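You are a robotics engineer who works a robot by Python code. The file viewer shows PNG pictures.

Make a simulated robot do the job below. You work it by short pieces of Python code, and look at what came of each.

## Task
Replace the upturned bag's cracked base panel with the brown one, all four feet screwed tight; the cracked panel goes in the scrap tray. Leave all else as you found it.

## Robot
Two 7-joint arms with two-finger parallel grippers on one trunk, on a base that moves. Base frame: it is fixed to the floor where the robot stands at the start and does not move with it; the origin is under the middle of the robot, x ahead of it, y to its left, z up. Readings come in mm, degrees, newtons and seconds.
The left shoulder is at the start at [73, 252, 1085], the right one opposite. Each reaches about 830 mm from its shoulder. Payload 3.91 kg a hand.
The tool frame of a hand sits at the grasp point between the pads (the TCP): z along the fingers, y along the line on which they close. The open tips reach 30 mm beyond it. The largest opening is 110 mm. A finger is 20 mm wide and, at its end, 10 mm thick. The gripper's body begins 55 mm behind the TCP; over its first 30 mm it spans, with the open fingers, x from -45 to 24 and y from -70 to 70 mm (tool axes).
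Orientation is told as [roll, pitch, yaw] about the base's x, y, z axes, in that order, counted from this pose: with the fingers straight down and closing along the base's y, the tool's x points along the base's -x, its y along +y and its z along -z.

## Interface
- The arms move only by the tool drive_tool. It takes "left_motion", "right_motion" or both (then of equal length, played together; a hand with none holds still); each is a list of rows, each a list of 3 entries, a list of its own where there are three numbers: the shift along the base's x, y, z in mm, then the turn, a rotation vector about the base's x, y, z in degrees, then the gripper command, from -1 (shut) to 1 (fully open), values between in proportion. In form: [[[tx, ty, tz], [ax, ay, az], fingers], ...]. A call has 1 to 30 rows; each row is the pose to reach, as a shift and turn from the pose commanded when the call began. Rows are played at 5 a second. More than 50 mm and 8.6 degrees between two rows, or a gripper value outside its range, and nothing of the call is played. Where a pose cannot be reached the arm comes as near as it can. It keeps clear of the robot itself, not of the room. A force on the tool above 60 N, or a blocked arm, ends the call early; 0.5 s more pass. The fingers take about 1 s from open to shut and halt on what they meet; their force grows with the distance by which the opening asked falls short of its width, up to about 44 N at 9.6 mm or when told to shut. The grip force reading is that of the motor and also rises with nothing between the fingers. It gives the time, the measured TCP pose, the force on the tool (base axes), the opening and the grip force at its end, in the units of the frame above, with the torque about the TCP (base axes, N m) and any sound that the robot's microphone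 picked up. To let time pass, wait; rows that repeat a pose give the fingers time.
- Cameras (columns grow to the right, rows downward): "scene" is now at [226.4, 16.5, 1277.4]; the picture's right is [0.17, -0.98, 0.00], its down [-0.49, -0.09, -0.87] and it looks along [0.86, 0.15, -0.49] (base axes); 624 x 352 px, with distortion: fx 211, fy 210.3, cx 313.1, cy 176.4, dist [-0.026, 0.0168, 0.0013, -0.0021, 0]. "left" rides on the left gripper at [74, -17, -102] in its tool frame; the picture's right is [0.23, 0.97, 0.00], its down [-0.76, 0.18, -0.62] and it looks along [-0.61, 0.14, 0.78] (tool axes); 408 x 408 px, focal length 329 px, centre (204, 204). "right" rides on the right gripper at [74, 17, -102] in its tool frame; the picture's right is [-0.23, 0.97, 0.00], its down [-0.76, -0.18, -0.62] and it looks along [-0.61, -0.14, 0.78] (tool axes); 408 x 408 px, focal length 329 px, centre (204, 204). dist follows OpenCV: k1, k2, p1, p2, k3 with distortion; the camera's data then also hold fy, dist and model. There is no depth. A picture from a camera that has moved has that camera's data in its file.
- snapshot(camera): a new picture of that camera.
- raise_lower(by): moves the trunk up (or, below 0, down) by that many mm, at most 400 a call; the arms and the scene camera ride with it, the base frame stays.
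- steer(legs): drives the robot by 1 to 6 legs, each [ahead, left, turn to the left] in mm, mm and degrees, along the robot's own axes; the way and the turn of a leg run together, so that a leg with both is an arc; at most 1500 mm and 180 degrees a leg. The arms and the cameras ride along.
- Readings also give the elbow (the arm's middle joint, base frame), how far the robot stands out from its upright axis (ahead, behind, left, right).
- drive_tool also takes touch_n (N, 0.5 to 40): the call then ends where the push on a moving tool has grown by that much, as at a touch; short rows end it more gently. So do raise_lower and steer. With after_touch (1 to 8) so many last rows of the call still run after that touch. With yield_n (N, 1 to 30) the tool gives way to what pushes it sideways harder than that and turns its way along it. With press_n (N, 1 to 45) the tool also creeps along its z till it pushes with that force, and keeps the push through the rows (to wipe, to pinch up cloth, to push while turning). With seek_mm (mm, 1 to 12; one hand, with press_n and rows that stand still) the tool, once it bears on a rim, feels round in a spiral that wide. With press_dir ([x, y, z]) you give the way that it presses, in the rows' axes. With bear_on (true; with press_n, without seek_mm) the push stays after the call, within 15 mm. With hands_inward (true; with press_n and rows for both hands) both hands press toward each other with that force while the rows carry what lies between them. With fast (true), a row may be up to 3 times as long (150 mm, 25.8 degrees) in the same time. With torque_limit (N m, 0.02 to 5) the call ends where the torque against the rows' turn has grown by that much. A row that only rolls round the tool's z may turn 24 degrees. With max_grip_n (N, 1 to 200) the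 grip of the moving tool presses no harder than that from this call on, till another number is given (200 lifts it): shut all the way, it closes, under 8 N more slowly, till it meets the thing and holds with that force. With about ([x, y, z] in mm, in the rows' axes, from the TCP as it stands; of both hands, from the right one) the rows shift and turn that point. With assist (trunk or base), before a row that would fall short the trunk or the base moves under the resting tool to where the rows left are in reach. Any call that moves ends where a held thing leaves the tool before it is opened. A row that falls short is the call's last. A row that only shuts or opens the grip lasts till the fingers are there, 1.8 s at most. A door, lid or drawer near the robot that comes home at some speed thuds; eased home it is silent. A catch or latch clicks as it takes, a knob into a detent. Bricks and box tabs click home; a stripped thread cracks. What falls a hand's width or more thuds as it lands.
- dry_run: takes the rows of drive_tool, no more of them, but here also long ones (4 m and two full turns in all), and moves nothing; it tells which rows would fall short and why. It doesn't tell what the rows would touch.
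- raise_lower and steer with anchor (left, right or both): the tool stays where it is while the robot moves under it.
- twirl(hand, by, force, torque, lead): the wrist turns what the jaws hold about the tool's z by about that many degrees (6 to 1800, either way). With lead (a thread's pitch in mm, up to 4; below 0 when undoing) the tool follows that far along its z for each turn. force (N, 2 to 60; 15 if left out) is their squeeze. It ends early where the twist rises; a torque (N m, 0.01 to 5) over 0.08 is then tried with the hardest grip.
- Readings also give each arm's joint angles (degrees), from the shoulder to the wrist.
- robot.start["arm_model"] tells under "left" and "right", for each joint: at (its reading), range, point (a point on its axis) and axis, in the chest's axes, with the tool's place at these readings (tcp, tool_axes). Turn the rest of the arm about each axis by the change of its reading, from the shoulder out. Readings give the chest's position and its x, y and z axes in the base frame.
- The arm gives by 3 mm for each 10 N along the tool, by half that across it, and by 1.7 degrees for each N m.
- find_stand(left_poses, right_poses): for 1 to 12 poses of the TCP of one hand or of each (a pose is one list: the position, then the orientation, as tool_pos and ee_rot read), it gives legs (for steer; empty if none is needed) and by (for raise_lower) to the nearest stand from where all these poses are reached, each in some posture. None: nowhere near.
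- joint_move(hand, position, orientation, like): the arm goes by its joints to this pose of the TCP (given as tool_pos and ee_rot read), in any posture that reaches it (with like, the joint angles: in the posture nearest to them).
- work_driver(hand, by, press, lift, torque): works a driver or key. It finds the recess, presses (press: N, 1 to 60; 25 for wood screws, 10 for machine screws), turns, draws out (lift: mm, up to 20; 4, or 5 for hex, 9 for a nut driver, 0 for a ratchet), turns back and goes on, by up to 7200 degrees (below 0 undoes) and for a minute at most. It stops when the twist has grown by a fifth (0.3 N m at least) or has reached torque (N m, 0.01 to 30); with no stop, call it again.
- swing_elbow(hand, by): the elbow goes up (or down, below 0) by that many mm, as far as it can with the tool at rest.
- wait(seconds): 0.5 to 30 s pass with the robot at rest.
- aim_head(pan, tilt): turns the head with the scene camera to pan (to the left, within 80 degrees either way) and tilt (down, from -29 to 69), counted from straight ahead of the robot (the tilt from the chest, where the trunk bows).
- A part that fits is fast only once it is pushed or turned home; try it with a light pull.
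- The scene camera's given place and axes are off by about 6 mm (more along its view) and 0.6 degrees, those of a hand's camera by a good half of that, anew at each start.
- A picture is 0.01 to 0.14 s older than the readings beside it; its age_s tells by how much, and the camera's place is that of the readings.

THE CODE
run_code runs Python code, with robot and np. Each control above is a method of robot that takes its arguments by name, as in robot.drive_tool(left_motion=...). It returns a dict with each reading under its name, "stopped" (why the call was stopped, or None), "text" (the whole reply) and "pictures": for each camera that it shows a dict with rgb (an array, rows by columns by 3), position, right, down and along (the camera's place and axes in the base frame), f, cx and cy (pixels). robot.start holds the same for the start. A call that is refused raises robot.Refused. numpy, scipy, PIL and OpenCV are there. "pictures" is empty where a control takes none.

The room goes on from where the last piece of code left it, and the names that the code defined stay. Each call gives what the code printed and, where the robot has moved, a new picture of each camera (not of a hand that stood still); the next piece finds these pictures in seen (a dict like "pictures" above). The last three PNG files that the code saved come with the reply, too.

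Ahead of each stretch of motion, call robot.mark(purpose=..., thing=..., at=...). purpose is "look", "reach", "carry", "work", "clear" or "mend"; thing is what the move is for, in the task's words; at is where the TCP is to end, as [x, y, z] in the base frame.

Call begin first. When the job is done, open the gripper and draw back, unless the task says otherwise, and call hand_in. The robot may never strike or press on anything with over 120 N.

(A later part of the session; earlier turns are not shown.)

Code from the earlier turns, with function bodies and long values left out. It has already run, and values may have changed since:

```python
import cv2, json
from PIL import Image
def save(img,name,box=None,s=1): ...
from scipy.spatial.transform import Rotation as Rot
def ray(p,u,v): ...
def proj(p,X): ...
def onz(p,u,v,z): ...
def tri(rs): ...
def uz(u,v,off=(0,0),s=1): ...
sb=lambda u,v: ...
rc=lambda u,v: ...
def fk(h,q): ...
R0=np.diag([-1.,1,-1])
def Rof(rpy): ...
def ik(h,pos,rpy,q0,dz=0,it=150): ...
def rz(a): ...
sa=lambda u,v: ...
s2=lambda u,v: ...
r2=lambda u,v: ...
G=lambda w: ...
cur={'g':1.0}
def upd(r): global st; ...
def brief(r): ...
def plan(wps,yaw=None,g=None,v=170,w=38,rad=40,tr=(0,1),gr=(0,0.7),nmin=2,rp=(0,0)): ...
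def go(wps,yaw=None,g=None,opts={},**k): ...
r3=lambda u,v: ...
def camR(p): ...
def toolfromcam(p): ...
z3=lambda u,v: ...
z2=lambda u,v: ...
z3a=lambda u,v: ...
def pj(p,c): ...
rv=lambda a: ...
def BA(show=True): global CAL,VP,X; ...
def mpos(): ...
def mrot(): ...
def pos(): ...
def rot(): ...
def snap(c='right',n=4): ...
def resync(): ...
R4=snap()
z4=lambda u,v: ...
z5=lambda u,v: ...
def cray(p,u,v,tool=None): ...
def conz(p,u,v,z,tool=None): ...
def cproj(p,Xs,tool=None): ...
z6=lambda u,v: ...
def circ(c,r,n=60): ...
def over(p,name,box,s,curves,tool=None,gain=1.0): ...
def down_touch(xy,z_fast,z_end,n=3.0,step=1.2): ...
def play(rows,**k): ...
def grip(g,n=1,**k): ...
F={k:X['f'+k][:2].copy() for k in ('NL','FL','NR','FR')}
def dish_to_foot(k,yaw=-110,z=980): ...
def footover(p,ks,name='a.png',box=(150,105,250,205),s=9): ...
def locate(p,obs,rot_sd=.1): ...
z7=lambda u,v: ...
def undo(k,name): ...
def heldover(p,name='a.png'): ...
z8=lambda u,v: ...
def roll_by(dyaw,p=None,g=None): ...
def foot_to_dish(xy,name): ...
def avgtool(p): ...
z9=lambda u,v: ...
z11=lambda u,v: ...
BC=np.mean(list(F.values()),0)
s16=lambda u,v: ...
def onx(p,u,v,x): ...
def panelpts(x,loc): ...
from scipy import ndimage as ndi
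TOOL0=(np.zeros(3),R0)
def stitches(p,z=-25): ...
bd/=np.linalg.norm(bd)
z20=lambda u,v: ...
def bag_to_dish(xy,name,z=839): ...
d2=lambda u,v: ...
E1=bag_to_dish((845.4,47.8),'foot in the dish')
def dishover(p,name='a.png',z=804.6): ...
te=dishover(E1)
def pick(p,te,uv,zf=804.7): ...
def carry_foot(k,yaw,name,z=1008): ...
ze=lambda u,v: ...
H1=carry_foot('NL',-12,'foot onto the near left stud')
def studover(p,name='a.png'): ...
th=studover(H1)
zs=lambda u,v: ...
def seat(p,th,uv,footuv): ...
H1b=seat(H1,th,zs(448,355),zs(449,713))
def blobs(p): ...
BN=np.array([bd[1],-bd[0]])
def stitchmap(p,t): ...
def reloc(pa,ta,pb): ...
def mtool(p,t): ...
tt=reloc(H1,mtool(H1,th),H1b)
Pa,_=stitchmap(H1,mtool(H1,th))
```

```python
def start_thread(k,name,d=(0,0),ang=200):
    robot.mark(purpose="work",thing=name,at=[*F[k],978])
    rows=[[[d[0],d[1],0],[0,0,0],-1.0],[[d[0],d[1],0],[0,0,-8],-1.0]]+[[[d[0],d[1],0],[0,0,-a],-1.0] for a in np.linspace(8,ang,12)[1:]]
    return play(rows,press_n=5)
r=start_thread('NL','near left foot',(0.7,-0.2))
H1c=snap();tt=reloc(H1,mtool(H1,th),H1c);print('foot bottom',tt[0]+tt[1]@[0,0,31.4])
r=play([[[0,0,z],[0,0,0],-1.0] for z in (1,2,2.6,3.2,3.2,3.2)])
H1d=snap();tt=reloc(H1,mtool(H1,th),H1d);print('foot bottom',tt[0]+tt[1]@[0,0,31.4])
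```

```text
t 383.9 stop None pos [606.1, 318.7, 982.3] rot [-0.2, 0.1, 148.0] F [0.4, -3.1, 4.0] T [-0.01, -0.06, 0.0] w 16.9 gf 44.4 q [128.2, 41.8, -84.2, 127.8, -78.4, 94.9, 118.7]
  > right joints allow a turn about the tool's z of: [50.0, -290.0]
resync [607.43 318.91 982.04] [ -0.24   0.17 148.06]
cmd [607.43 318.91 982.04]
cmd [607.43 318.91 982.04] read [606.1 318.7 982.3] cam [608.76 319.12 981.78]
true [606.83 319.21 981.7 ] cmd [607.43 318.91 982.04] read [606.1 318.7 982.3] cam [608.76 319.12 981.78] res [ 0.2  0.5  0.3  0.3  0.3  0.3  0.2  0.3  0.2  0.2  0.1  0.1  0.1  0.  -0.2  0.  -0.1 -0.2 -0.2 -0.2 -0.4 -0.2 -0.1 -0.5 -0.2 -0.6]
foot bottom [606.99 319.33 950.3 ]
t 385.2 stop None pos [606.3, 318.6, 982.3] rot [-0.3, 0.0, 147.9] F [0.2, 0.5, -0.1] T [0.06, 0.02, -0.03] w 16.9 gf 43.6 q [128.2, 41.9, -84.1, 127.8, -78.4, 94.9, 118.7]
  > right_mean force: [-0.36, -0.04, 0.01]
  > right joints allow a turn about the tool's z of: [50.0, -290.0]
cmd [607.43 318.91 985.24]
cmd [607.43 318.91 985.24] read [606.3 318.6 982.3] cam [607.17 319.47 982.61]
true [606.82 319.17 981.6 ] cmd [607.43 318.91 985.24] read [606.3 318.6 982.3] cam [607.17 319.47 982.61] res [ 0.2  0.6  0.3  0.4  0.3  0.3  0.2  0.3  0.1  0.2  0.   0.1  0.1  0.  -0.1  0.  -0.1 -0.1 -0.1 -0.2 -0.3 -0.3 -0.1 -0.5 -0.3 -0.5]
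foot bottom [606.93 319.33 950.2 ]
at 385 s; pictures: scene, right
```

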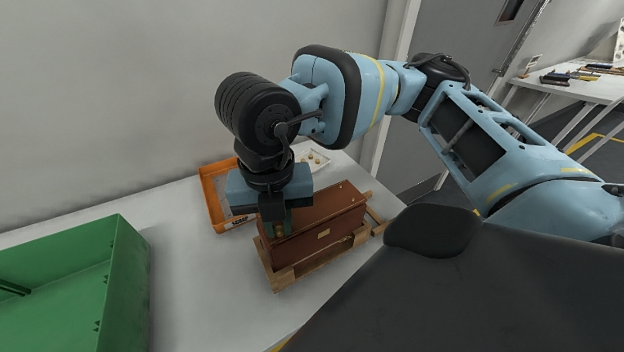

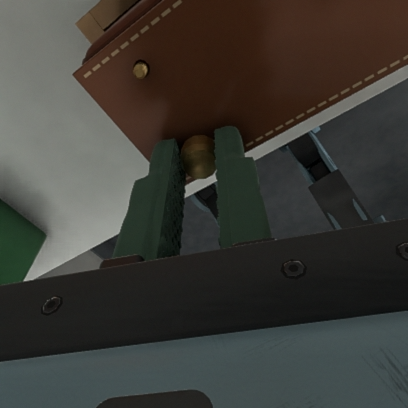

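```python
r=play([[[0,0,z],[0,0,0],-1.0] for z in (.7,1.4,2.0,2.5)],touch_n=3)
H1e=snap();tt=reloc(H1,mtool(H1,th),H1e);print('foot bottom',tt[0]+tt[1]@[0,0,31.4])
```

```text
t 386.5 stop stopped in row 4 (right hand): the force on the tool changed by as much as was asked; the commanded pose now lies on the row's line, as far along as the tool got pos [606.2, 318.6, 982.4] rot [-0.3, 0.1, 147.9] F [-0.5, 0.5, -2.0] T [-0.02, -0.02, 0.01] w 16.9 gf 43.8 q [128.2, 41.8, -84.1, 127.8, -78.4, 95.0, 118.8]
  > right joints allow a turn about the tool's z of: [50.0, -290.0]
  > stopped in row 4 (right hand): the force on the tool changed by as much as was asked; the commanded pose now lies on the row's line, as far along as the tool got
resync [606.67 319.03 982.56] [ -0.24   0.1  147.92]
cmd [607.43 318.91 982.56]
cmd [607.43 318.91 982.56] read [606.2 318.6 982.4] cam [607.14 319.47 982.72]
true [606.78 319.2  981.63] cmd [607.43 318.91 982.56] read [606.2 318.6 982.4] cam [607.14 319.47 982.72] res [ 0.2  0.5  0.2  0.3  0.3  0.3  0.2  0.2  0.2  0.1  0.1  0.1  0.   0.  -0.2  0.1 -0.1 -0.2 -0.2 -0.2 -0.3 -0.2 -0.1 -0.4 -0.2 -0.5]
foot bottom [606.92 319.33 950.23]
at 386 s; pictures: scene
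```

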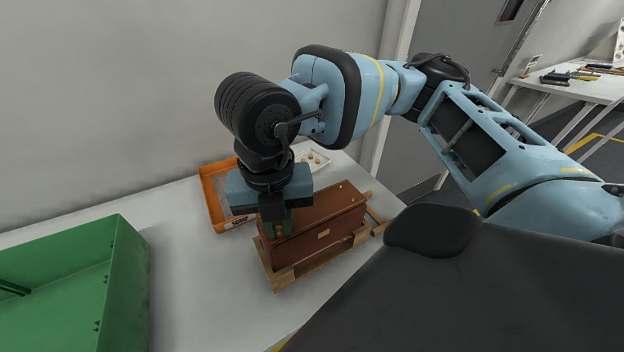

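```python
def rewind(ang=200,dz=0,opened=False):
    if not opened: grip(G(26))
    n=int(np.ceil((ang-8)/22))
    return play([[[0,0,dz],[0,0,a],cur['g']] for a in np.linspace(8,ang,n+1)])
rewind(200,-0.5)
r=upd(robot.twirl(hand='right',by=1800,force=20,torque=0.35,lead=1.0));brief(r);resync();cur['g']=G(r['right_grip_width'])
H1f=snap();tt=reloc(H1,mtool(H1,th),H1f)
def seatover(p,tt,k,name='a.png'):
    over(p,name,(140,100,260,210),8,[circ([*F[k],946.4],9),circ([*F[k],957.4],7.7)],tt,1.7)
seatover(H1f,tt,'NL')
```

```text
t 387.1 stop None pos [605.8, 319.1, 982.5] rot [-0.3, 0.1, 147.9] F [0.5, -0.2, -0.1] T [-0.02, -0.02, 0.04] w 25.6 gf 0.0 q [128.2, 41.8, -84.1, 127.9, -78.4, 95.0, 118.9]
  > right_mean force: [-0.06, -0.11, -0.36]
  > right joints allow a turn about the tool's z of: [50.0, -290.0]
cmd [607.43 318.91 982.56]
t 389.4 stop None pos [606.1, 318.9, 982.6] rot [-0.1, -0.1, -11.9] F [-0.3, -0.6, -0.4] T [-0.01, -0.03, 0.03] w 25.6 gf 0.1 q [120.9, 40.6, -76.2, 127.7, -80.6, 101.1, -80.1]
  > right joints allow a turn about the tool's z of: [250.0, -90.0]
cmd [607.43 318.91 982.06]
t 456.2 stop it turns too hard, or the strokes slip, at about 0.32 N m pos [606.7, 319.5, 979.9] rot [-0.3, -0.7, -109.1] F [0.4, -0.2, -0.5] T [-0.01, 0.02, 0.0] w 27.0 gf 0.1 q [104.9, 35.4, -58.8, 127.6, -85.8, 115.5, 18.9]
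  > right_mean force: [0.01, -0.21, 0.0]
  > fingers rolled: 1497.0
  > strokes: 11
  > stopped: it turns too hard, or the strokes slip, at about 0.32 N m
resync [606.65 319.28 979.62] [  -0.23   -0.62 -109.11]
cmd [606.65 319.28 979.62] read [606.7 319.5 979.9] cam [606.61 319.06 979.34]
true [605.88 319.98 979.2 ] cmd [606.65 319.28 979.62] read [606.7 319.5 979.9] cam [606.61 319.06 979.34] res [-0.9  0.2 -0.7  0.2 -0.6  0.1 -0.   0.9 -0.2 -0.2 -0.   0.   0.1 -0.1  0.2 -0.2  0.3 -0.   0.3 -0.3  0.4 -0.2  0.5 -0.2  0.5 -0.3  0.6 -0.3]
at 456 s; pictures: scene, right, a.png
```

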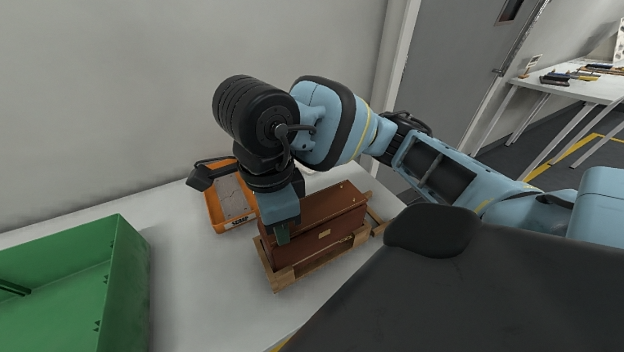

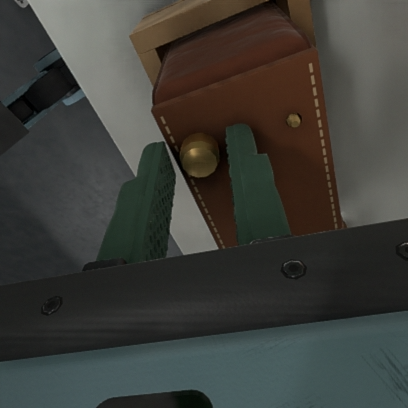

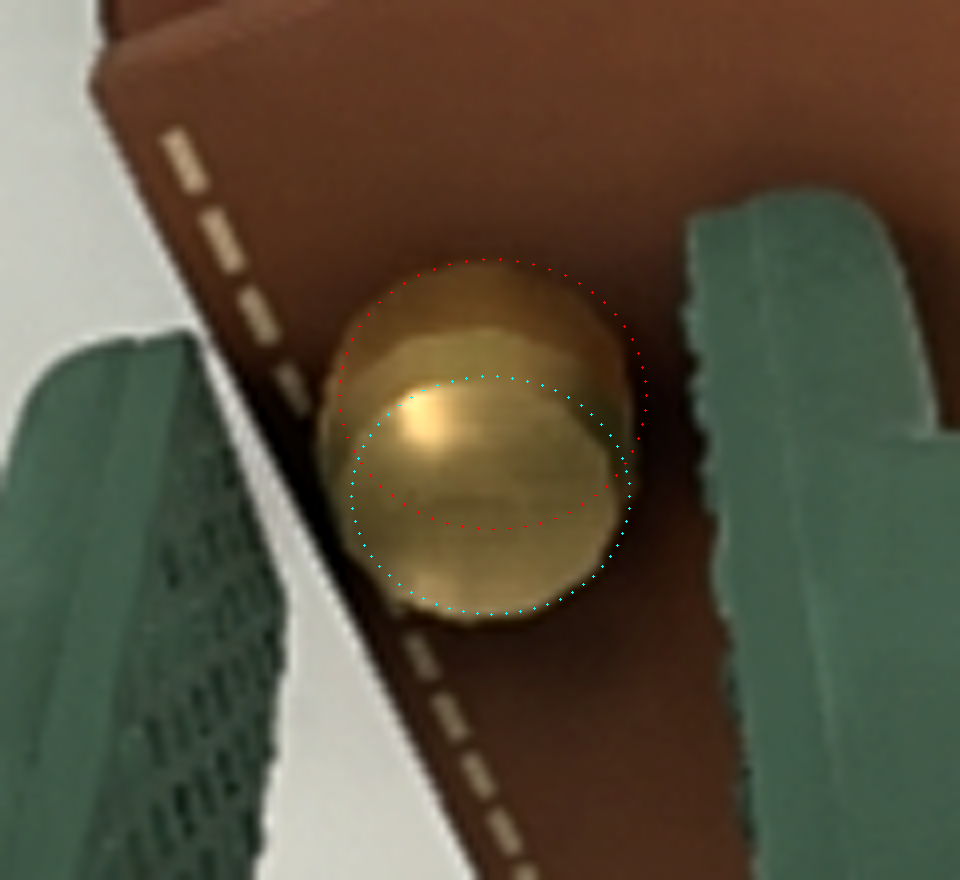

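```python
play([[[0,0,-1],[0,0,0],G(21)],[[0,0,-1],[0,0,0],-1.0],[[0,0,-1],[0,0,0],-1.0]])
A=snap()
r=play([[[0,0,0],[0,0,-a],-1.0] for a in np.arange(1.5,25,1.5)],torque_limit=0.42)
B=snap()
im=np.hstack([cv2.resize(np.clip(p['rgb'][115:195,160:240]*1.8,0,255).astype(np.uint8),None,fx=9,fy=9,interpolation=cv2.INTER_CUBIC) for p in (A,B)]);Image.fromarray(im).save('a.png')
```

```text
t 457.1 stop None pos [606.6, 319.1, 978.2] rot [-0.4, -0.7, -109.0] F [0.7, 0.6, 0.5] T [0.13, 0.04, 0.03] w 16.2 gf 44.2 q [106.5, 36.2, -60.7, 127.7, -85.3, 113.9, 18.8]
  > right_mean force: [0.17, 0.71, -0.39]
  > right joints allow a turn about the tool's z of: [150.0, -190.0]
cmd [606.65 319.28 978.62]
t 462.0 stop None pos [604.8, 319.8, 978.4] rot [0.1, -0.3, -133.0] F [1.3, 0.1, -0.1] T [0.05, -0.03, 0.13] w 16.8 gf 44.6 q [122.8, 41.2, -79.1, 128.0, -80.0, 99.0, 40.7]
  > right joints allow a turn about the tool's z of: [130.0, -210.0]
cmd [606.65 319.28 978.62]
at 462 s; pictures: scene, right, a.png
```

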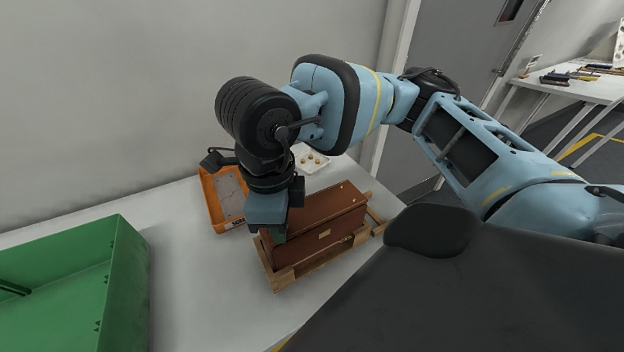

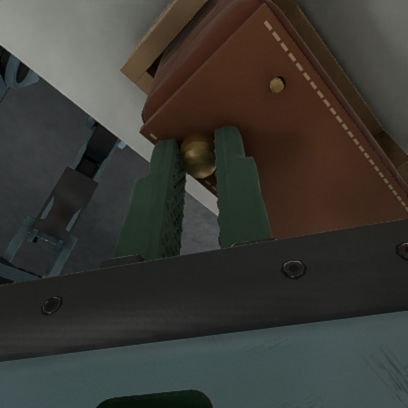

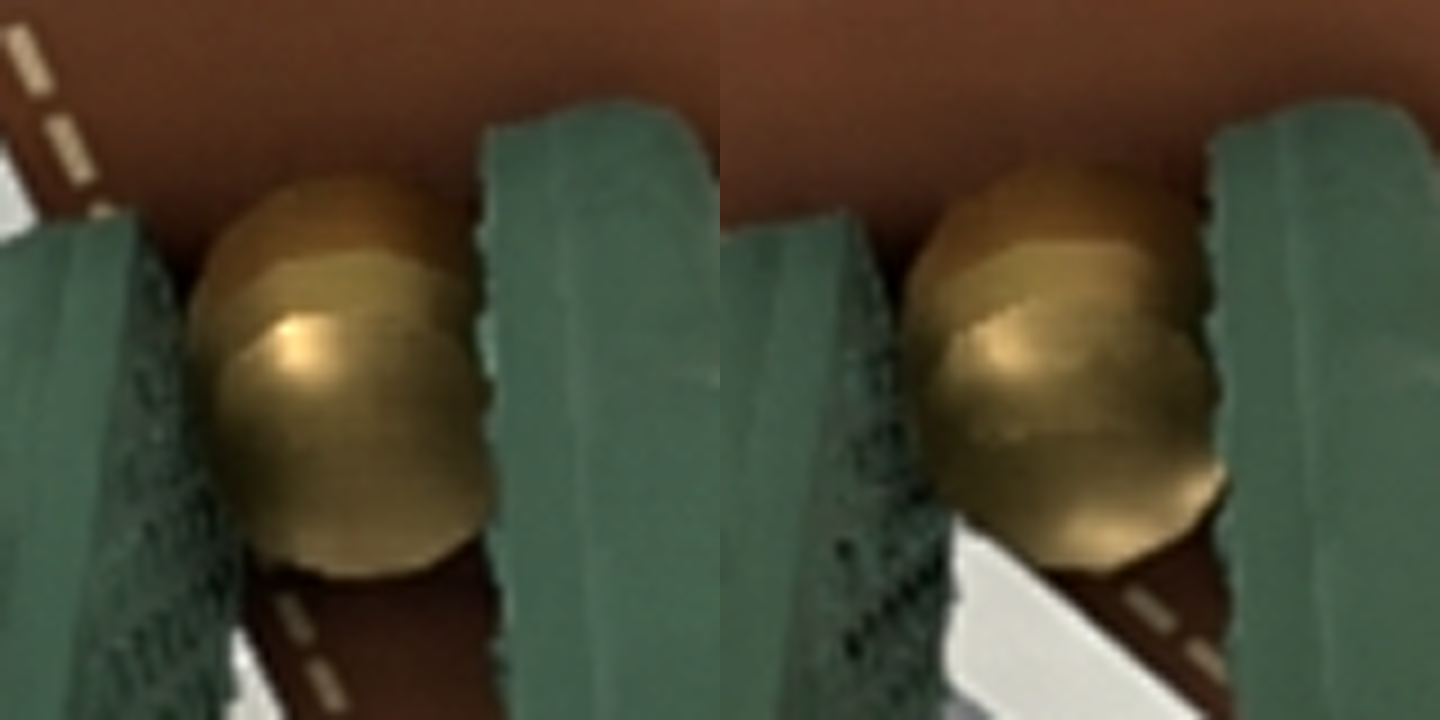

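```python
robot.mark(purpose="clear",thing="near left foot",at=[*F['NL'],1020])
grip(G(27))
C=snap(n=8)
def rect(p,t,c,half=13,s=26,gain=1.8):
    g=np.arange(-half,half,1/s);xx,yy=np.meshgrid(g,-g)
    uv=cproj(p,np.c_[c[0]+xx.ravel(),c[1]+yy.ravel(),c[2]+0*xx.ravel()],t).reshape(*xx.shape,2).astype(np.float32)
    return cv2.remap(np.clip(p['rgb']*gain,0,255).astype(np.uint8),uv[...,0],uv[...,1],cv2.INTER_CUBIC)
ims=[rect(p,mtool(p,avgtool(p)),[*F['NL'],957.4]) for p in (H1f,C)]+[rect(R4,VP[1]['R4'],[*F['NL'],957.4])]
Image.fromarray(np.hstack(ims)).save('a.png')
```

```text
t 462.5 stop None pos [605.0, 319.8, 978.4] rot [-0.1, -0.4, -133.4] F [0.0, -0.4, -0.5] T [-0.01, 0.01, -0.02] w 26.8 gf 0.1 q [122.8, 41.2, -79.1, 127.9, -80.0, 99.0, 41.1]
  > right_mean force: [0.2, 0.06, 0.09]
  > right joints allow a turn about the tool's z of: [130.0, -210.0]
cmd [606.65 319.28 978.62]
cmd [606.65 319.28 979.62] read [606.7 319.5 979.9] cam [606.61 319.06 979.34]
cmd [606.65 319.28 978.62] read [605.  319.8 978.4] cam [605.52 318.29 979.9 ]
at 463 s; pictures: scene, right
```

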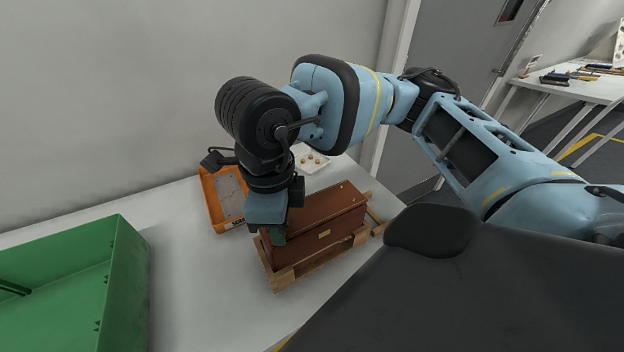

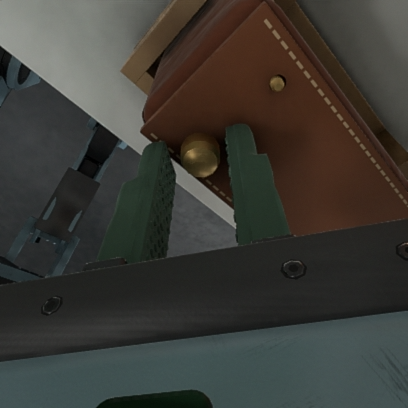

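```python
Image.fromarray(cv2.resize(np.hstack(ims),None,fx=.75,fy=.75,interpolation=cv2.INTER_AREA)).save('cmp.png')
```

```text
at 463 s; pictures: cmp.png
```

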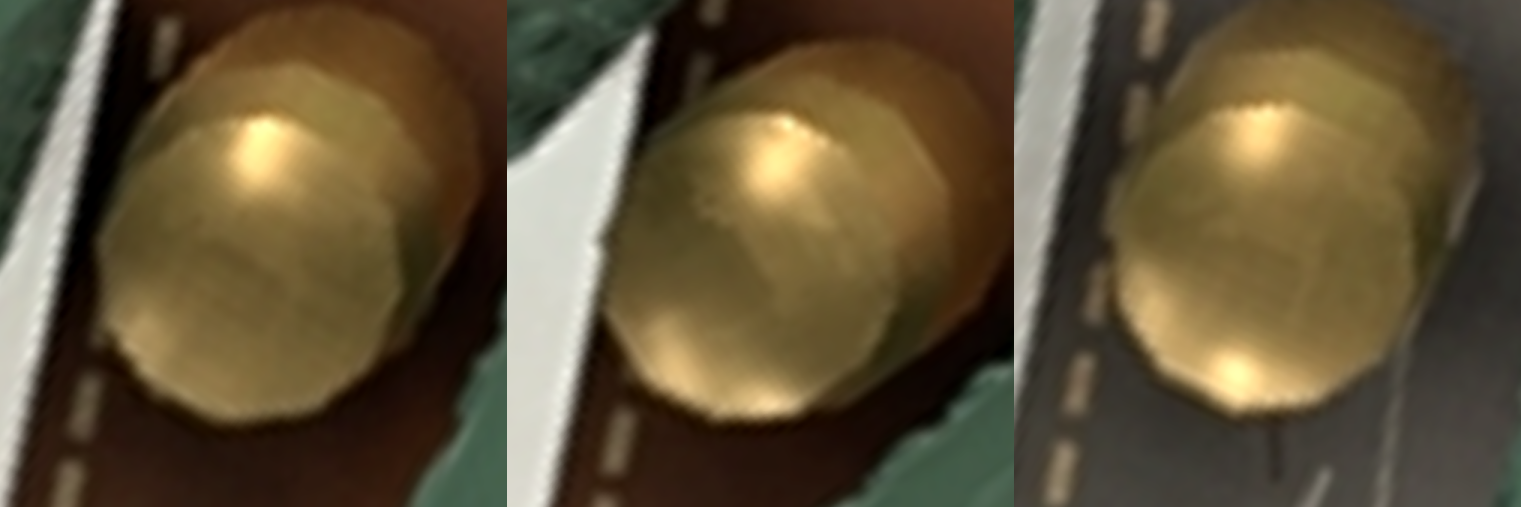

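```python
resync()
E2=bag_to_dish((846.3,12.0),'foot in the dish')
te=dishover(E2,'e2.png')
```

```text
resync [605.26 319.04 979.15] [  -0.09   -0.38 -133.42]
18 every row is in reach
t 466.4 stop None pos [847.3, 13.0, 836.7] rot [-0.3, -0.4, -89.8] F [0.0, -1.2, -1.2] T [0.02, -0.03, 0.02] w 26.8 gf 0.0 q [110.3, 46.9, -84.9, 56.5, -94.8, 85.1, -80.6]
  > right joints allow a turn about the tool's z of: [250.0, -90.0]
cmd [846.3  12.  839. ]
cmd [846.3  12.  839. ] read [847.3  13.  836.7] cam [847.35  12.45 838.69]
at 466 s; pictures: scene, right, e2.png
```

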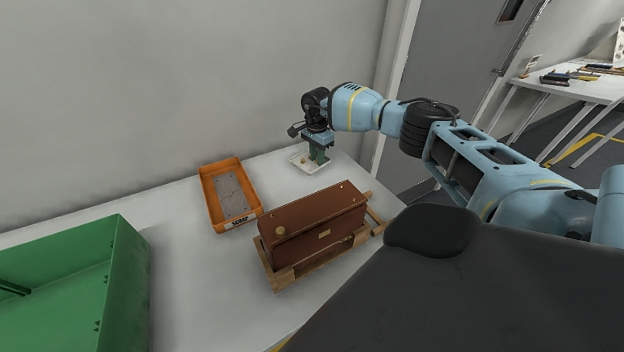

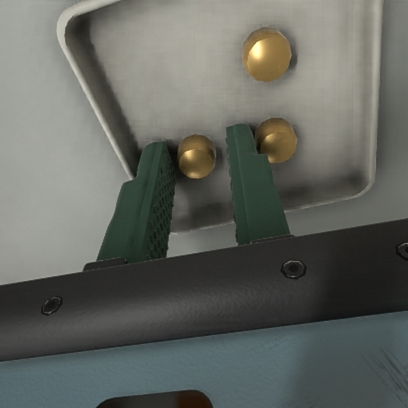

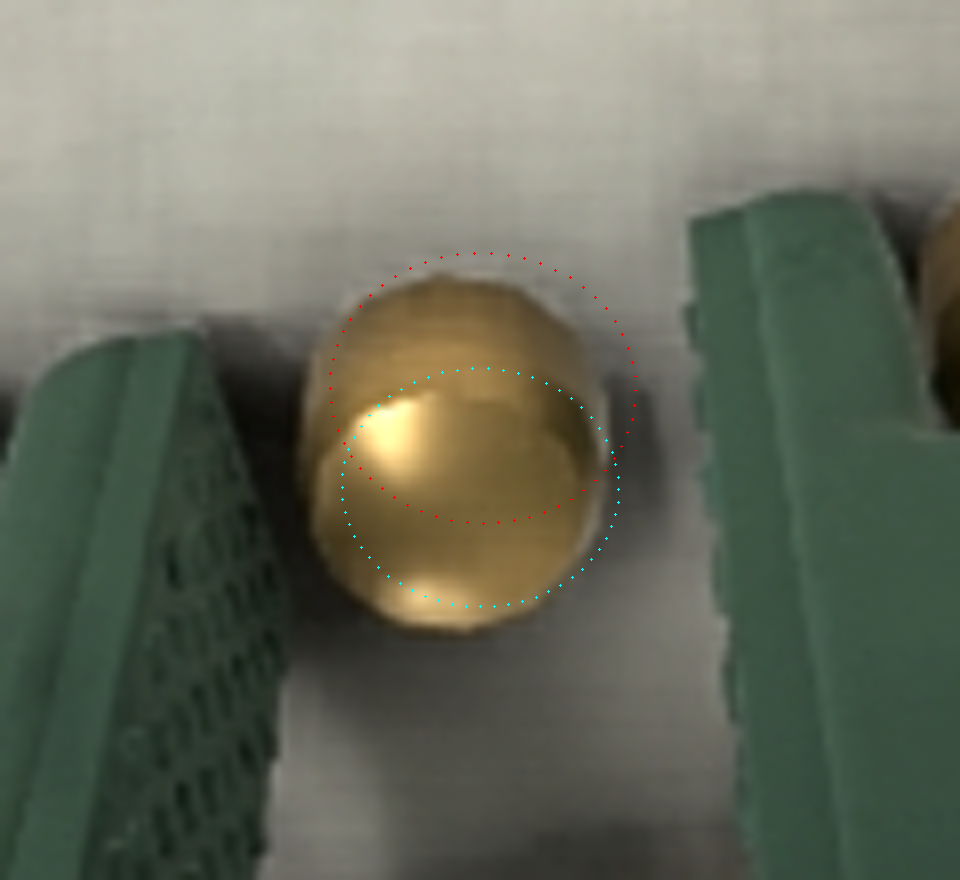

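```python
print(conz(E2,268.5,60,815.7,te),conz(E2,277,145,815.7,te))
pick(E2,te,ze(451,513))
H2=carry_foot('FR',-30,'foot onto the far right stud')
th2=studover(H2,'h2.png')
```

```text
[881.51  48.28 815.7 ] [881.25  12.72 815.7 ]
foot [845.08  11.53 815.7 ] [ -1.9   -0.95 -22.43]
t 467.7 stop None pos [845.2, 13.2, 835.2] rot [-0.2, -0.5, -89.8] F [0.5, -0.2, -0.3] T [-0.02, 0.06, -0.03] w 16.0 gf 44.0 q [110.1, 47.4, -84.9, 57.4, -94.9, 84.8, -80.3]
  > right_mean force: [0.08, -0.15, 0.09]
  > right joints allow a turn about the tool's z of: [250.0, -90.0]
cmd [845.08  11.53 836.1 ]
15 every row is in reach
t 471.2 stop None pos [618.2, 154.4, 1008.0] rot [-0.2, -0.3, -29.8] F [0.4, 0.8, 0.1] T [0.03, 0.0, -0.03] w 16.0 gf 44.0 q [125.8, 69.1, -76.7, 126.4, -77.2, 103.9, -91.2]
  > right joints allow a turn about the tool's z of: [260.0, -80.0]
cmd [ 618.   154.9 1008. ]
cmd [ 618.   154.9 1008. ] read [ 618.2  154.4 1008. ] cam [ 617.93  152.83 1008.81]
at 471 s; pictures: scene, right, h2.png
```

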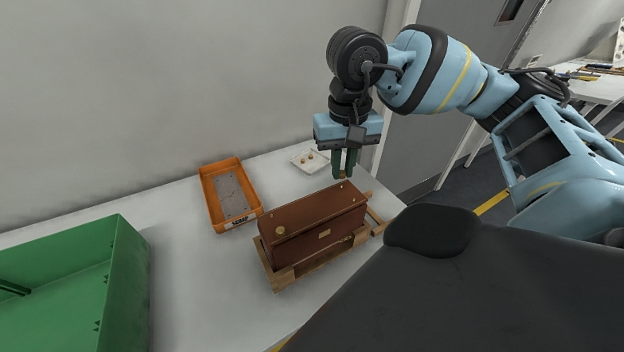

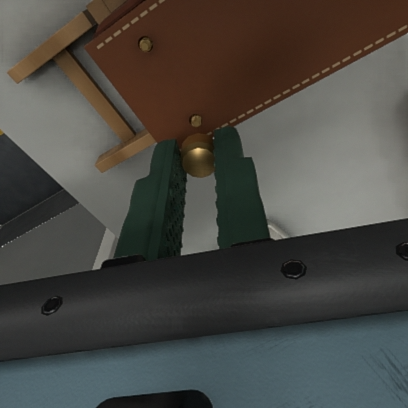

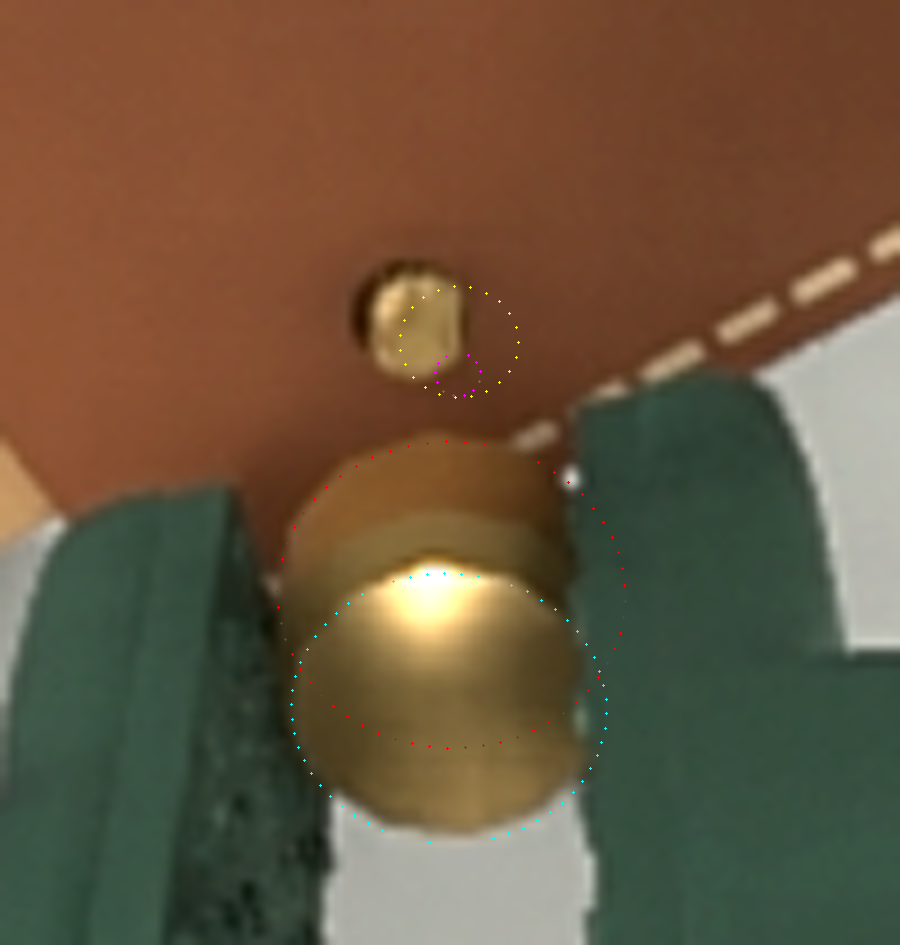

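```python
def seat(p,th,uv,footuv):
    th=mtool(p,th);Rm=th[1]
    s_=conz(p,*uv,950.7,th);fo=conz(p,*footuv,-20.4,TOOL0)
    yaw=Rot.from_matrix(Rm@R0).as_euler('xyz',degrees=True)[2]
    tg=s_[:2]-(rz(yaw)@fo)[:2]*.7;print('stud',s_,'foot off',fo,'shift',tg-th[0][:2]);assert np.linalg.norm(tg-th[0][:2])<4
    cur['p']=th[0].copy();cur['R']=Rot.from_matrix(Rm@R0)
    w=.5*(Rot.from_euler('z',yaw,degrees=True)*rot().inv()).as_rotvec(degrees=True);d=tg-pos()[:2];z0=pos()[2]
    zz=list(np.linspace(z0,986,6)[1:])+list(np.arange(985,975.9,-.9))
    rows=[[[*(d*min(1,(i+1)/3)),z-z0],(w*min(1,(i+1)/3)).tolist(),-1.0] for i,z in enumerate(zz)]
    r=play(rows,touch_n=4);q=snap()
    tt=reloc(p,th,q);fb=tt[0]+tt[1]@[-fo[0],fo[1],31.4];print('foot bottom',fb,'to stud',s_-fb)
    return q,(s_-fb)
print(conz(H2,145,45.5,950.7,mtool(H2,th2)))
H2b,err=seat(H2,th2,zs(417,357),zs(449,698))
```

```text
[572.32 162.83 950.7 ]
stud [615.67 152.96 950.7 ] foot off [ -0.8    0.22 -20.4 ] shift [-1.96 -1.49]
t 474.1 stop stopped in row 12 (right hand): the force on the tool changed by as much as was asked; the commanded pose now lies on the row's line, as far along as the tool got pos [616.5, 152.7, 982.1] rot [-0.2, -0.3, -29.8] F [-0.3, 0.8, -0.1] T [-0.03, 0.01, 0.02] w 16.0 gf 44.2 q [122.4, 70.3, -77.7, 128.2, -80.5, 101.0, -91.4]
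  > right joints allow a turn about the tool's z of: [260.0, -80.0]
  > stopped in row 12 (right hand): the force on the tool changed by as much as was asked; the commanded pose now lies on the row's line, as far along as the tool got
resync [616.49 152.29 982.53] [ -0.19  -0.23 -29.79]
cmd [616.08 152.55 982.53]
cmd [616.08 152.55 982.53] read [616.5 152.7 982.1] cam [616.47 151.88 982.96]
true [615.14 153.54 982.08] cmd [616.08 152.55 982.53] read [616.5 152.7 982.1] cam [616.47 151.88 982.96] res [ 0.1 -0.2  0.1 -0.1  0.1 -0.2  0.   0.1 -0.1  0.1  0.1  0.1  0.2 -0.   0.   0.1  0.   0.   0.  -0.  -0.   0.  -0.2  0.1 -0.   0.  -0.   0.  -0.1  0.  -0.2
  0.1]
foot bottom [614.63 154.01 950.68] to stud [ 1.04 -1.05  0.02]
at 474 s; pictures: scene, right
```

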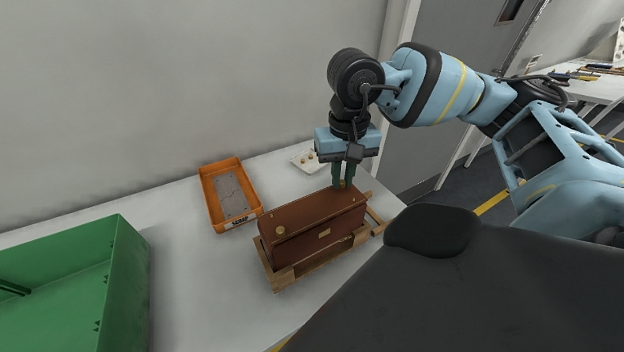

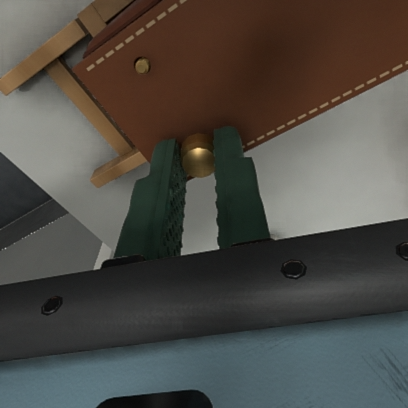

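```python
def pulltest():
    z0=mpos()[2]
    r=play([[[0,0,z],[0,0,0],-1.0] for z in (1.5,3,4,4.8,5.5,6.2,6.9)],touch_n=7)
    return r
r=start_thread('FR','far right foot',(0.9,-0.9))
H2c=snap();tt=reloc(H2,mtool(H2,th2),H2c);print('foot bottom',tt[0]+tt[1]@[0.6,0,31.4])
r=pulltest()
H2d=snap();tt=reloc(H2,mtool(H2,th2),H2d);print('foot bottom',tt[0]+tt[1]@[0.6,0,31.4])
```

```text
t 477.2 stop None pos [616.7, 152.7, 981.3] rot [-0.1, -0.3, 130.1] F [-1.6, 1.4, 5.0] T [0.01, 0.07, 0.0] w 16.0 gf 44.1 q [118.5, 70.2, -73.5, 127.7, -80.8, 102.0, 108.4]
  > right joints allow a turn about the tool's z of: [60.0, -280.0]
resync [616.47 152.29 981.78] [ -0.06  -0.24 130.07]
cmd [616.47 152.29 981.78]
cmd [616.47 152.29 981.78] read [616.7 152.7 981.3] cam [616.24 151.88 982.25]
true [615.53 152.91 981.45] cmd [616.47 152.29 981.78] read [616.7 152.7 981.3] cam [616.24 151.88 982.25] res [ 0.   0.1  0.   0.1 -0.1  0.2 -0.2 -0.1  0.  -0.2 -0.  -0.1  0.   0.  -0.   0.   0.1  0.   0.2 -0. ]
foot bottom [615.83 152.56 950.05]
t 478.9 stop None pos [618.9, 153.6, 986.4] rot [-0.2, -0.2, 130.3] F [-0.2, 1.3, -4.7] T [-0.05, -0.07, 0.03] w 16.0 gf 43.7 q [118.9, 69.9, -73.1, 127.6, -80.3, 102.6, 108.5]
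  > right joints allow a turn about the tool's z of: [60.0, -280.0]
cmd [616.47 152.29 988.68]
cmd [616.47 152.29 988.68] read [618.9 153.6 986.4] cam [617.18 152.22 987.17]
true [616.76 153.54 986.29] cmd [616.47 152.29 988.68] read [618.9 153.6 986.4] cam [617.18 152.22 987.17] res [ 0.2 -0.3  0.2 -0.3 -0.  -0.  -0.1  0.1 -0.4  0.4 -0.3  0.3  0.5 -0.1]
foot bottom [617.12 153.19 954.89]
at 479 s; pictures: scene, right
```

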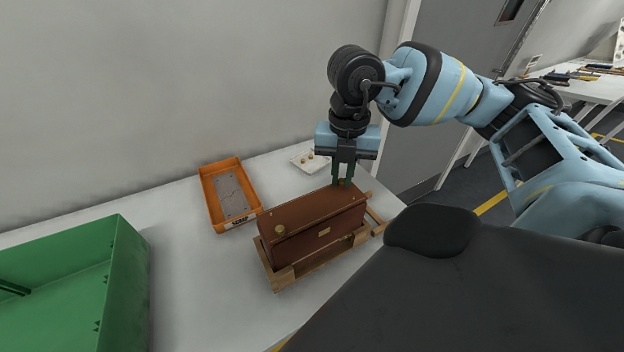

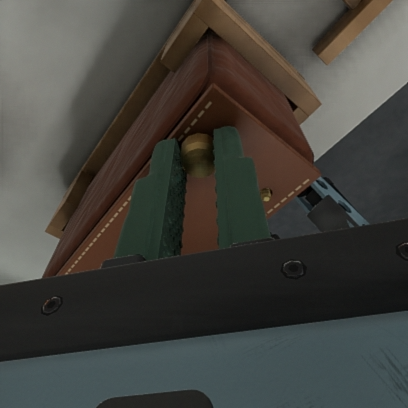

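```python
robot.mark(purpose="mend",thing="far right foot",at=[616.5,152.3,981.5])
r=play([[[0,0,-z],[0,0,0],-1.0] for z in (1.5,3,4.5,5.7,6.6,7.0)])
H2e=snap()
Image.fromarray(np.hstack([np.clip(p['rgb'][:290]*1.6,0,255).astype(np.uint8) for p in (H2c,H2d,H2e)])).save('cmp2.png')
```

```text
t 480.3 stop None pos [618.8, 150.9, 981.6] rot [-0.1, -0.4, 130.2] F [1.4, 0.3, 3.8] T [0.05, 0.02, 0.04] w 16.0 gf 43.9 q [118.3, 70.2, -73.2, 127.6, -80.9, 102.0, 108.2]
  > right joints allow a turn about the tool's z of: [60.0, -280.0]
cmd [616.47 152.29 981.68]
at 480 s; pictures: scene, right, cmp2.png
```

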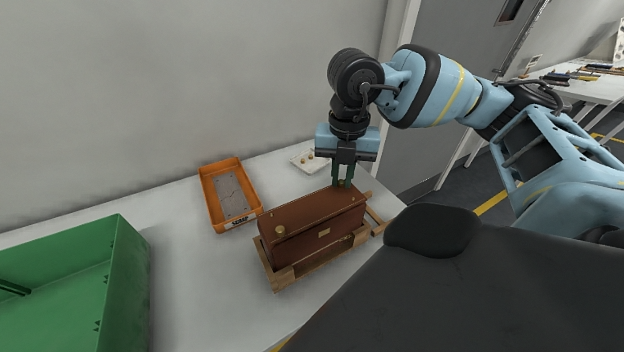

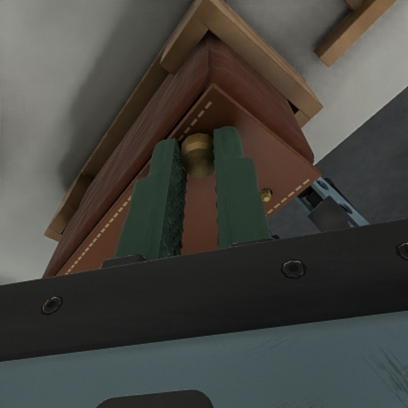

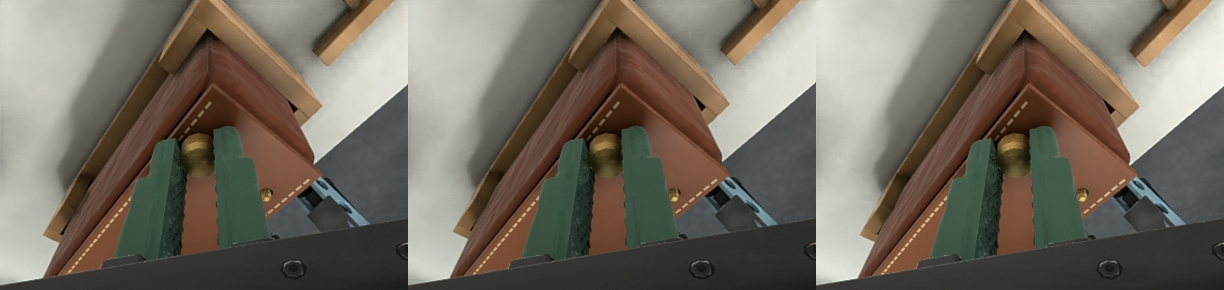

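```python
resync()
robot.mark(purpose="work",thing="far right foot",at=[*pos()[:2],978])
rewind(200,0)
def screw():
    r=upd(robot.twirl(hand='right',by=1800,force=20,torque=0.4,lead=1.0));brief(r);resync();cur['g']=G(r['right_grip_width']);return r
r=screw()
H2f=snap();save(np.clip(H2f['rgb']*1.7,0,255).astype(np.uint8),'h2f.png',(0,0,408,280),3.5)
```

```text
resync [617.95 151.42 982.45] [ -0.13  -0.3  130.21]
t 481.3 stop None pos [618.8, 150.8, 981.5] rot [-0.1, -0.4, 130.2] F [0.0, -0.4, 0.1] T [-0.01, 0.01, -0.02] w 25.9 gf 0.0 q [118.3, 70.2, -73.2, 127.6, -80.8, 102.1, 108.2]
  > right_mean force: [0.09, -0.18, 0.34]
  > right joints allow a turn about the tool's z of: [60.0, -280.0]
cmd [617.95 151.42 982.45]
t 483.9 stop None pos [616.9, 151.4, 979.2] rot [-0.1, -0.1, -29.7] F [0.5, 0.5, 0.3] T [0.04, 0.02, 0.0] w 25.9 gf 0.1 q [114.3, 69.5, -67.9, 127.8, -81.6, 104.3, -91.3]
  > right joints allow a turn about the tool's z of: [260.0, -80.0]
cmd [617.95 151.42 982.45]
t 543.8 stop it turns too hard, or the strokes slip, at about 0.29 N m pos [618.8, 154.5, 978.4] rot [0.4, 0.2, 165.1] F [0.0, 0.0, -0.8] T [0.03, 0.01, 0.0] w 28.0 gf 0.0 q [92.3, 62.5, -41.6, 127.8, -86.3, 116.3, 75.6]
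  > right_mean force: [0.07, 0.16, -0.04]
  > fingers rolled: 1385.0
  > strokes: 10
  > stopped: it turns too hard, or the strokes slip, at about 0.29 N m
resync [618.93 153.52 979.06] [  0.46   0.3  165.07]
at 544 s; pictures: scene, right, h2f.png
```

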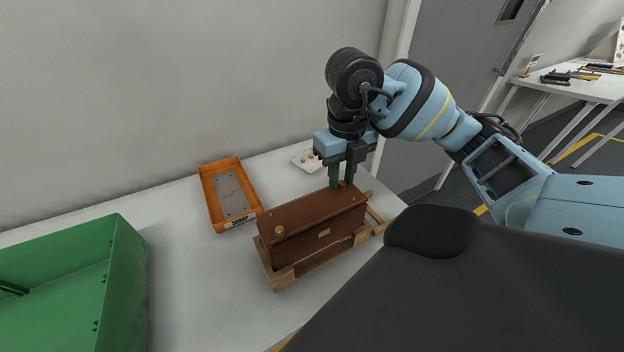

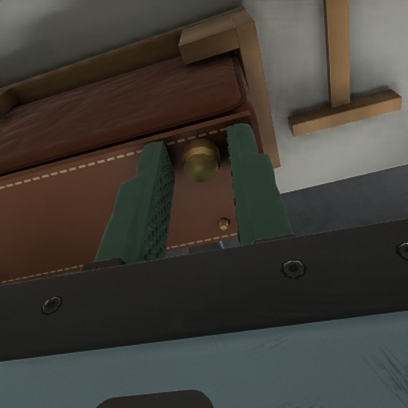

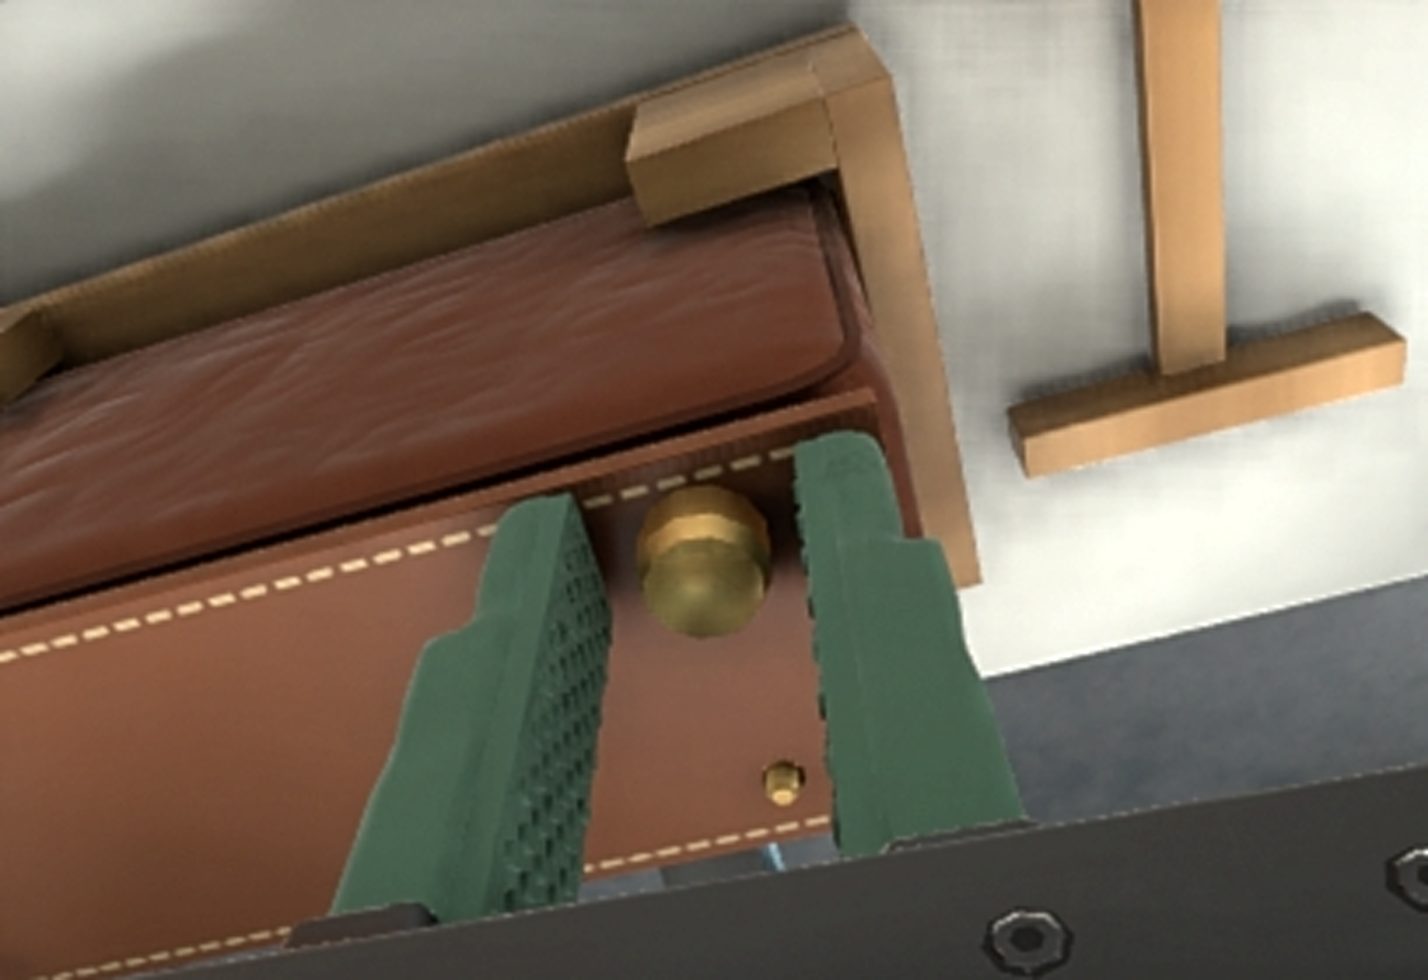

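```python
def footheight(p,uvfoot,uvother,zother):
    t=mtool(p,avgtool(p));U=blobs(p)
    def lines(dz):
        tt=(t[0]+[0,0,dz],t[1]);P=np.array([conz(p,*u,946.4,tt) for u in U]);a=(P[:,:2]-BC)@bd;b=(P[:,:2]-BC)@BN;o=[]
        for s in (-1,1):
            k=(np.abs(b-s*32.3)<4)&(np.abs(a)<104);c=np.polyfit(a[k],b[k],1)
            for _ in range(3):
                e=np.abs(np.polyval(c,a)-b);k2=k&(e<max(.25,np.median(e[k])*2));c=np.polyfit(a[k2],b[k2],1)
            o.append(c)
        return o,tt
    a0=(t[0][:2]-BC)@bd*.7
    sep=lambda dz:np.diff([np.polyval(c,a0) for c in lines(dz)[0]])[0]
    s0,s1=sep(0),sep(1);dz=(64.68-s0)/(s1-s0);o,tt=lines(dz)
    f=conz(p,*uvfoot,957.4,tt);g=conz(p,*uvother,zother,tt)
    print('dz',dz,'foot',f,'other',g,'dist',np.linalg.norm((f-g)[:2]),'from mid',[(x[:2]-BC)@BN-np.mean([np.polyval(c,(x[:2]-BC)@bd) for c in o]) for x in (f,g)])
footheight(H2f,r3(705,586),r3(783,798),950.7)
footheight(H1f,ze(476,501),(294,123),950.7)
footheight(R4 | dict(cmd=VP[1]['R4'][0],cmdR=VP[1]['R4'][1]),z4(480,731),z4(1083,604),957.4) if False else None
```

```text
cmd [618.93 153.52 979.06] read [618.8 154.5 978.4] cam [619.06 152.55 979.73]
dz 0.15750807445261558 foot [616.35 153.94 957.4 ] other [572.97 163.8  950.7 ] dist 44.48605421495939 from mid [np.float64(22.358442961776895), np.float64(-22.135483887199065)]
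cmd [606.65 319.28 979.62] read [606.7 319.5 979.9] cam [606.61 319.06 979.34]
dz -0.1839563764608677 foot [606.24 319.   957.4 ] other [649.09 310.19 950.7 ] dist 43.744491771310855 from mid [np.float64(-22.41343904511823), np.float64(21.33300157755921)]
at 544 s; pictures: none, as the robot has not moved
```

```python
robot.mark(purpose="clear",thing="far right foot",at=[*F['FR'],1020])
E3=bag_to_dish((881.5,48.3),'foot in the dish')
te=dishover(E3,'e3.png')
```

```text
24 every row is in reach
t 548.9 stop None pos [881.3, 47.5, 839.9] rot [-0.1, -0.1, -90.1] F [-0.2, -0.4, -0.3] T [0.01, -0.04, -0.01] w 25.0 gf 0.0 q [109.7, 37.4, -78.9, 45.7, -99.3, 87.6, -82.2]
  > right joints allow a turn about the tool's z of: [250.0, -90.0]
cmd [881.5  48.3 839. ]
cmd [881.5  48.3 839. ] read [881.3  47.5 839.9] cam [883.    47.22 841.84]
at 549 s; pictures: scene, right, e3.png
```

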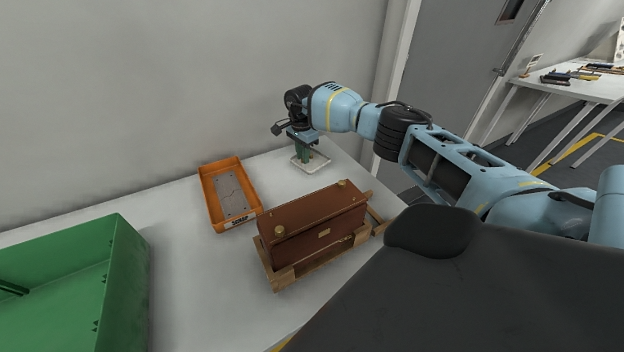

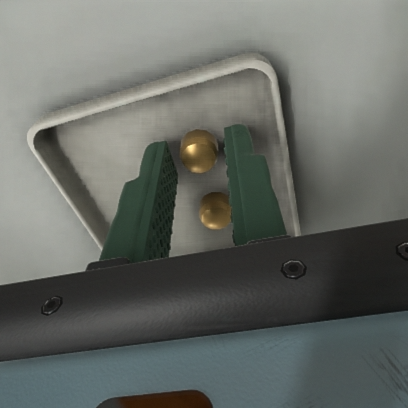

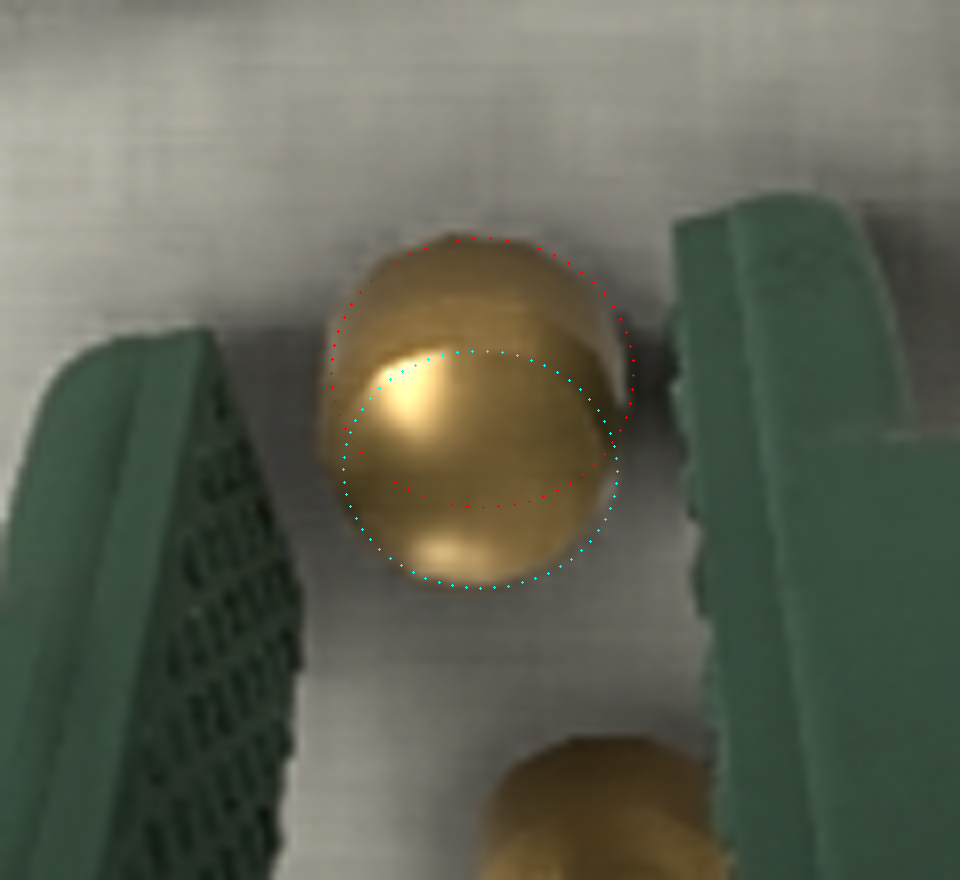

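```python
pick(E3,te,ze(474,468))
F['FL']=np.array([649.0,310.0])
H3=carry_foot('FL',-15,'foot onto the far left stud')
th3=studover(H3,'h3.png')
```

```text
foot [881.71  48.14 815.7 ] [ -0.23   0.46 -24.55]
t 550.2 stop None pos [880.4, 50.3, 834.1] rot [-0.1, -0.1, -90.1] F [0.5, 0.4, -0.2] T [-0.02, -0.03, 0.01] w 16.8 gf 44.3 q [109.2, 37.7, -78.9, 46.5, -99.3, 87.2, -81.7]
  > right_mean force: [-0.23, 0.21, -0.09]
  > right joints allow a turn about the tool's z of: [250.0, -90.0]
cmd [881.71  48.14 836.1 ]
19 every row is in reach
t 554.3 stop None pos [647.4, 309.3, 1007.5] rot [0.1, 0.0, -15.1] F [-0.1, 0.4, 0.1] T [0.0, 0.01, -0.01] w 16.8 gf 44.1 q [126.9, 41.0, -78.6, 118.6, -77.8, 101.2, -85.6]
  > right joints allow a turn about the tool's z of: [260.0, -80.0]
cmd [ 649.  310. 1008.]
cmd [ 649.  310. 1008.] read [ 647.4  309.3 1007.5] cam [ 648.43  309.34 1008.63]
at 554 s; pictures: scene, right, h3.png
```

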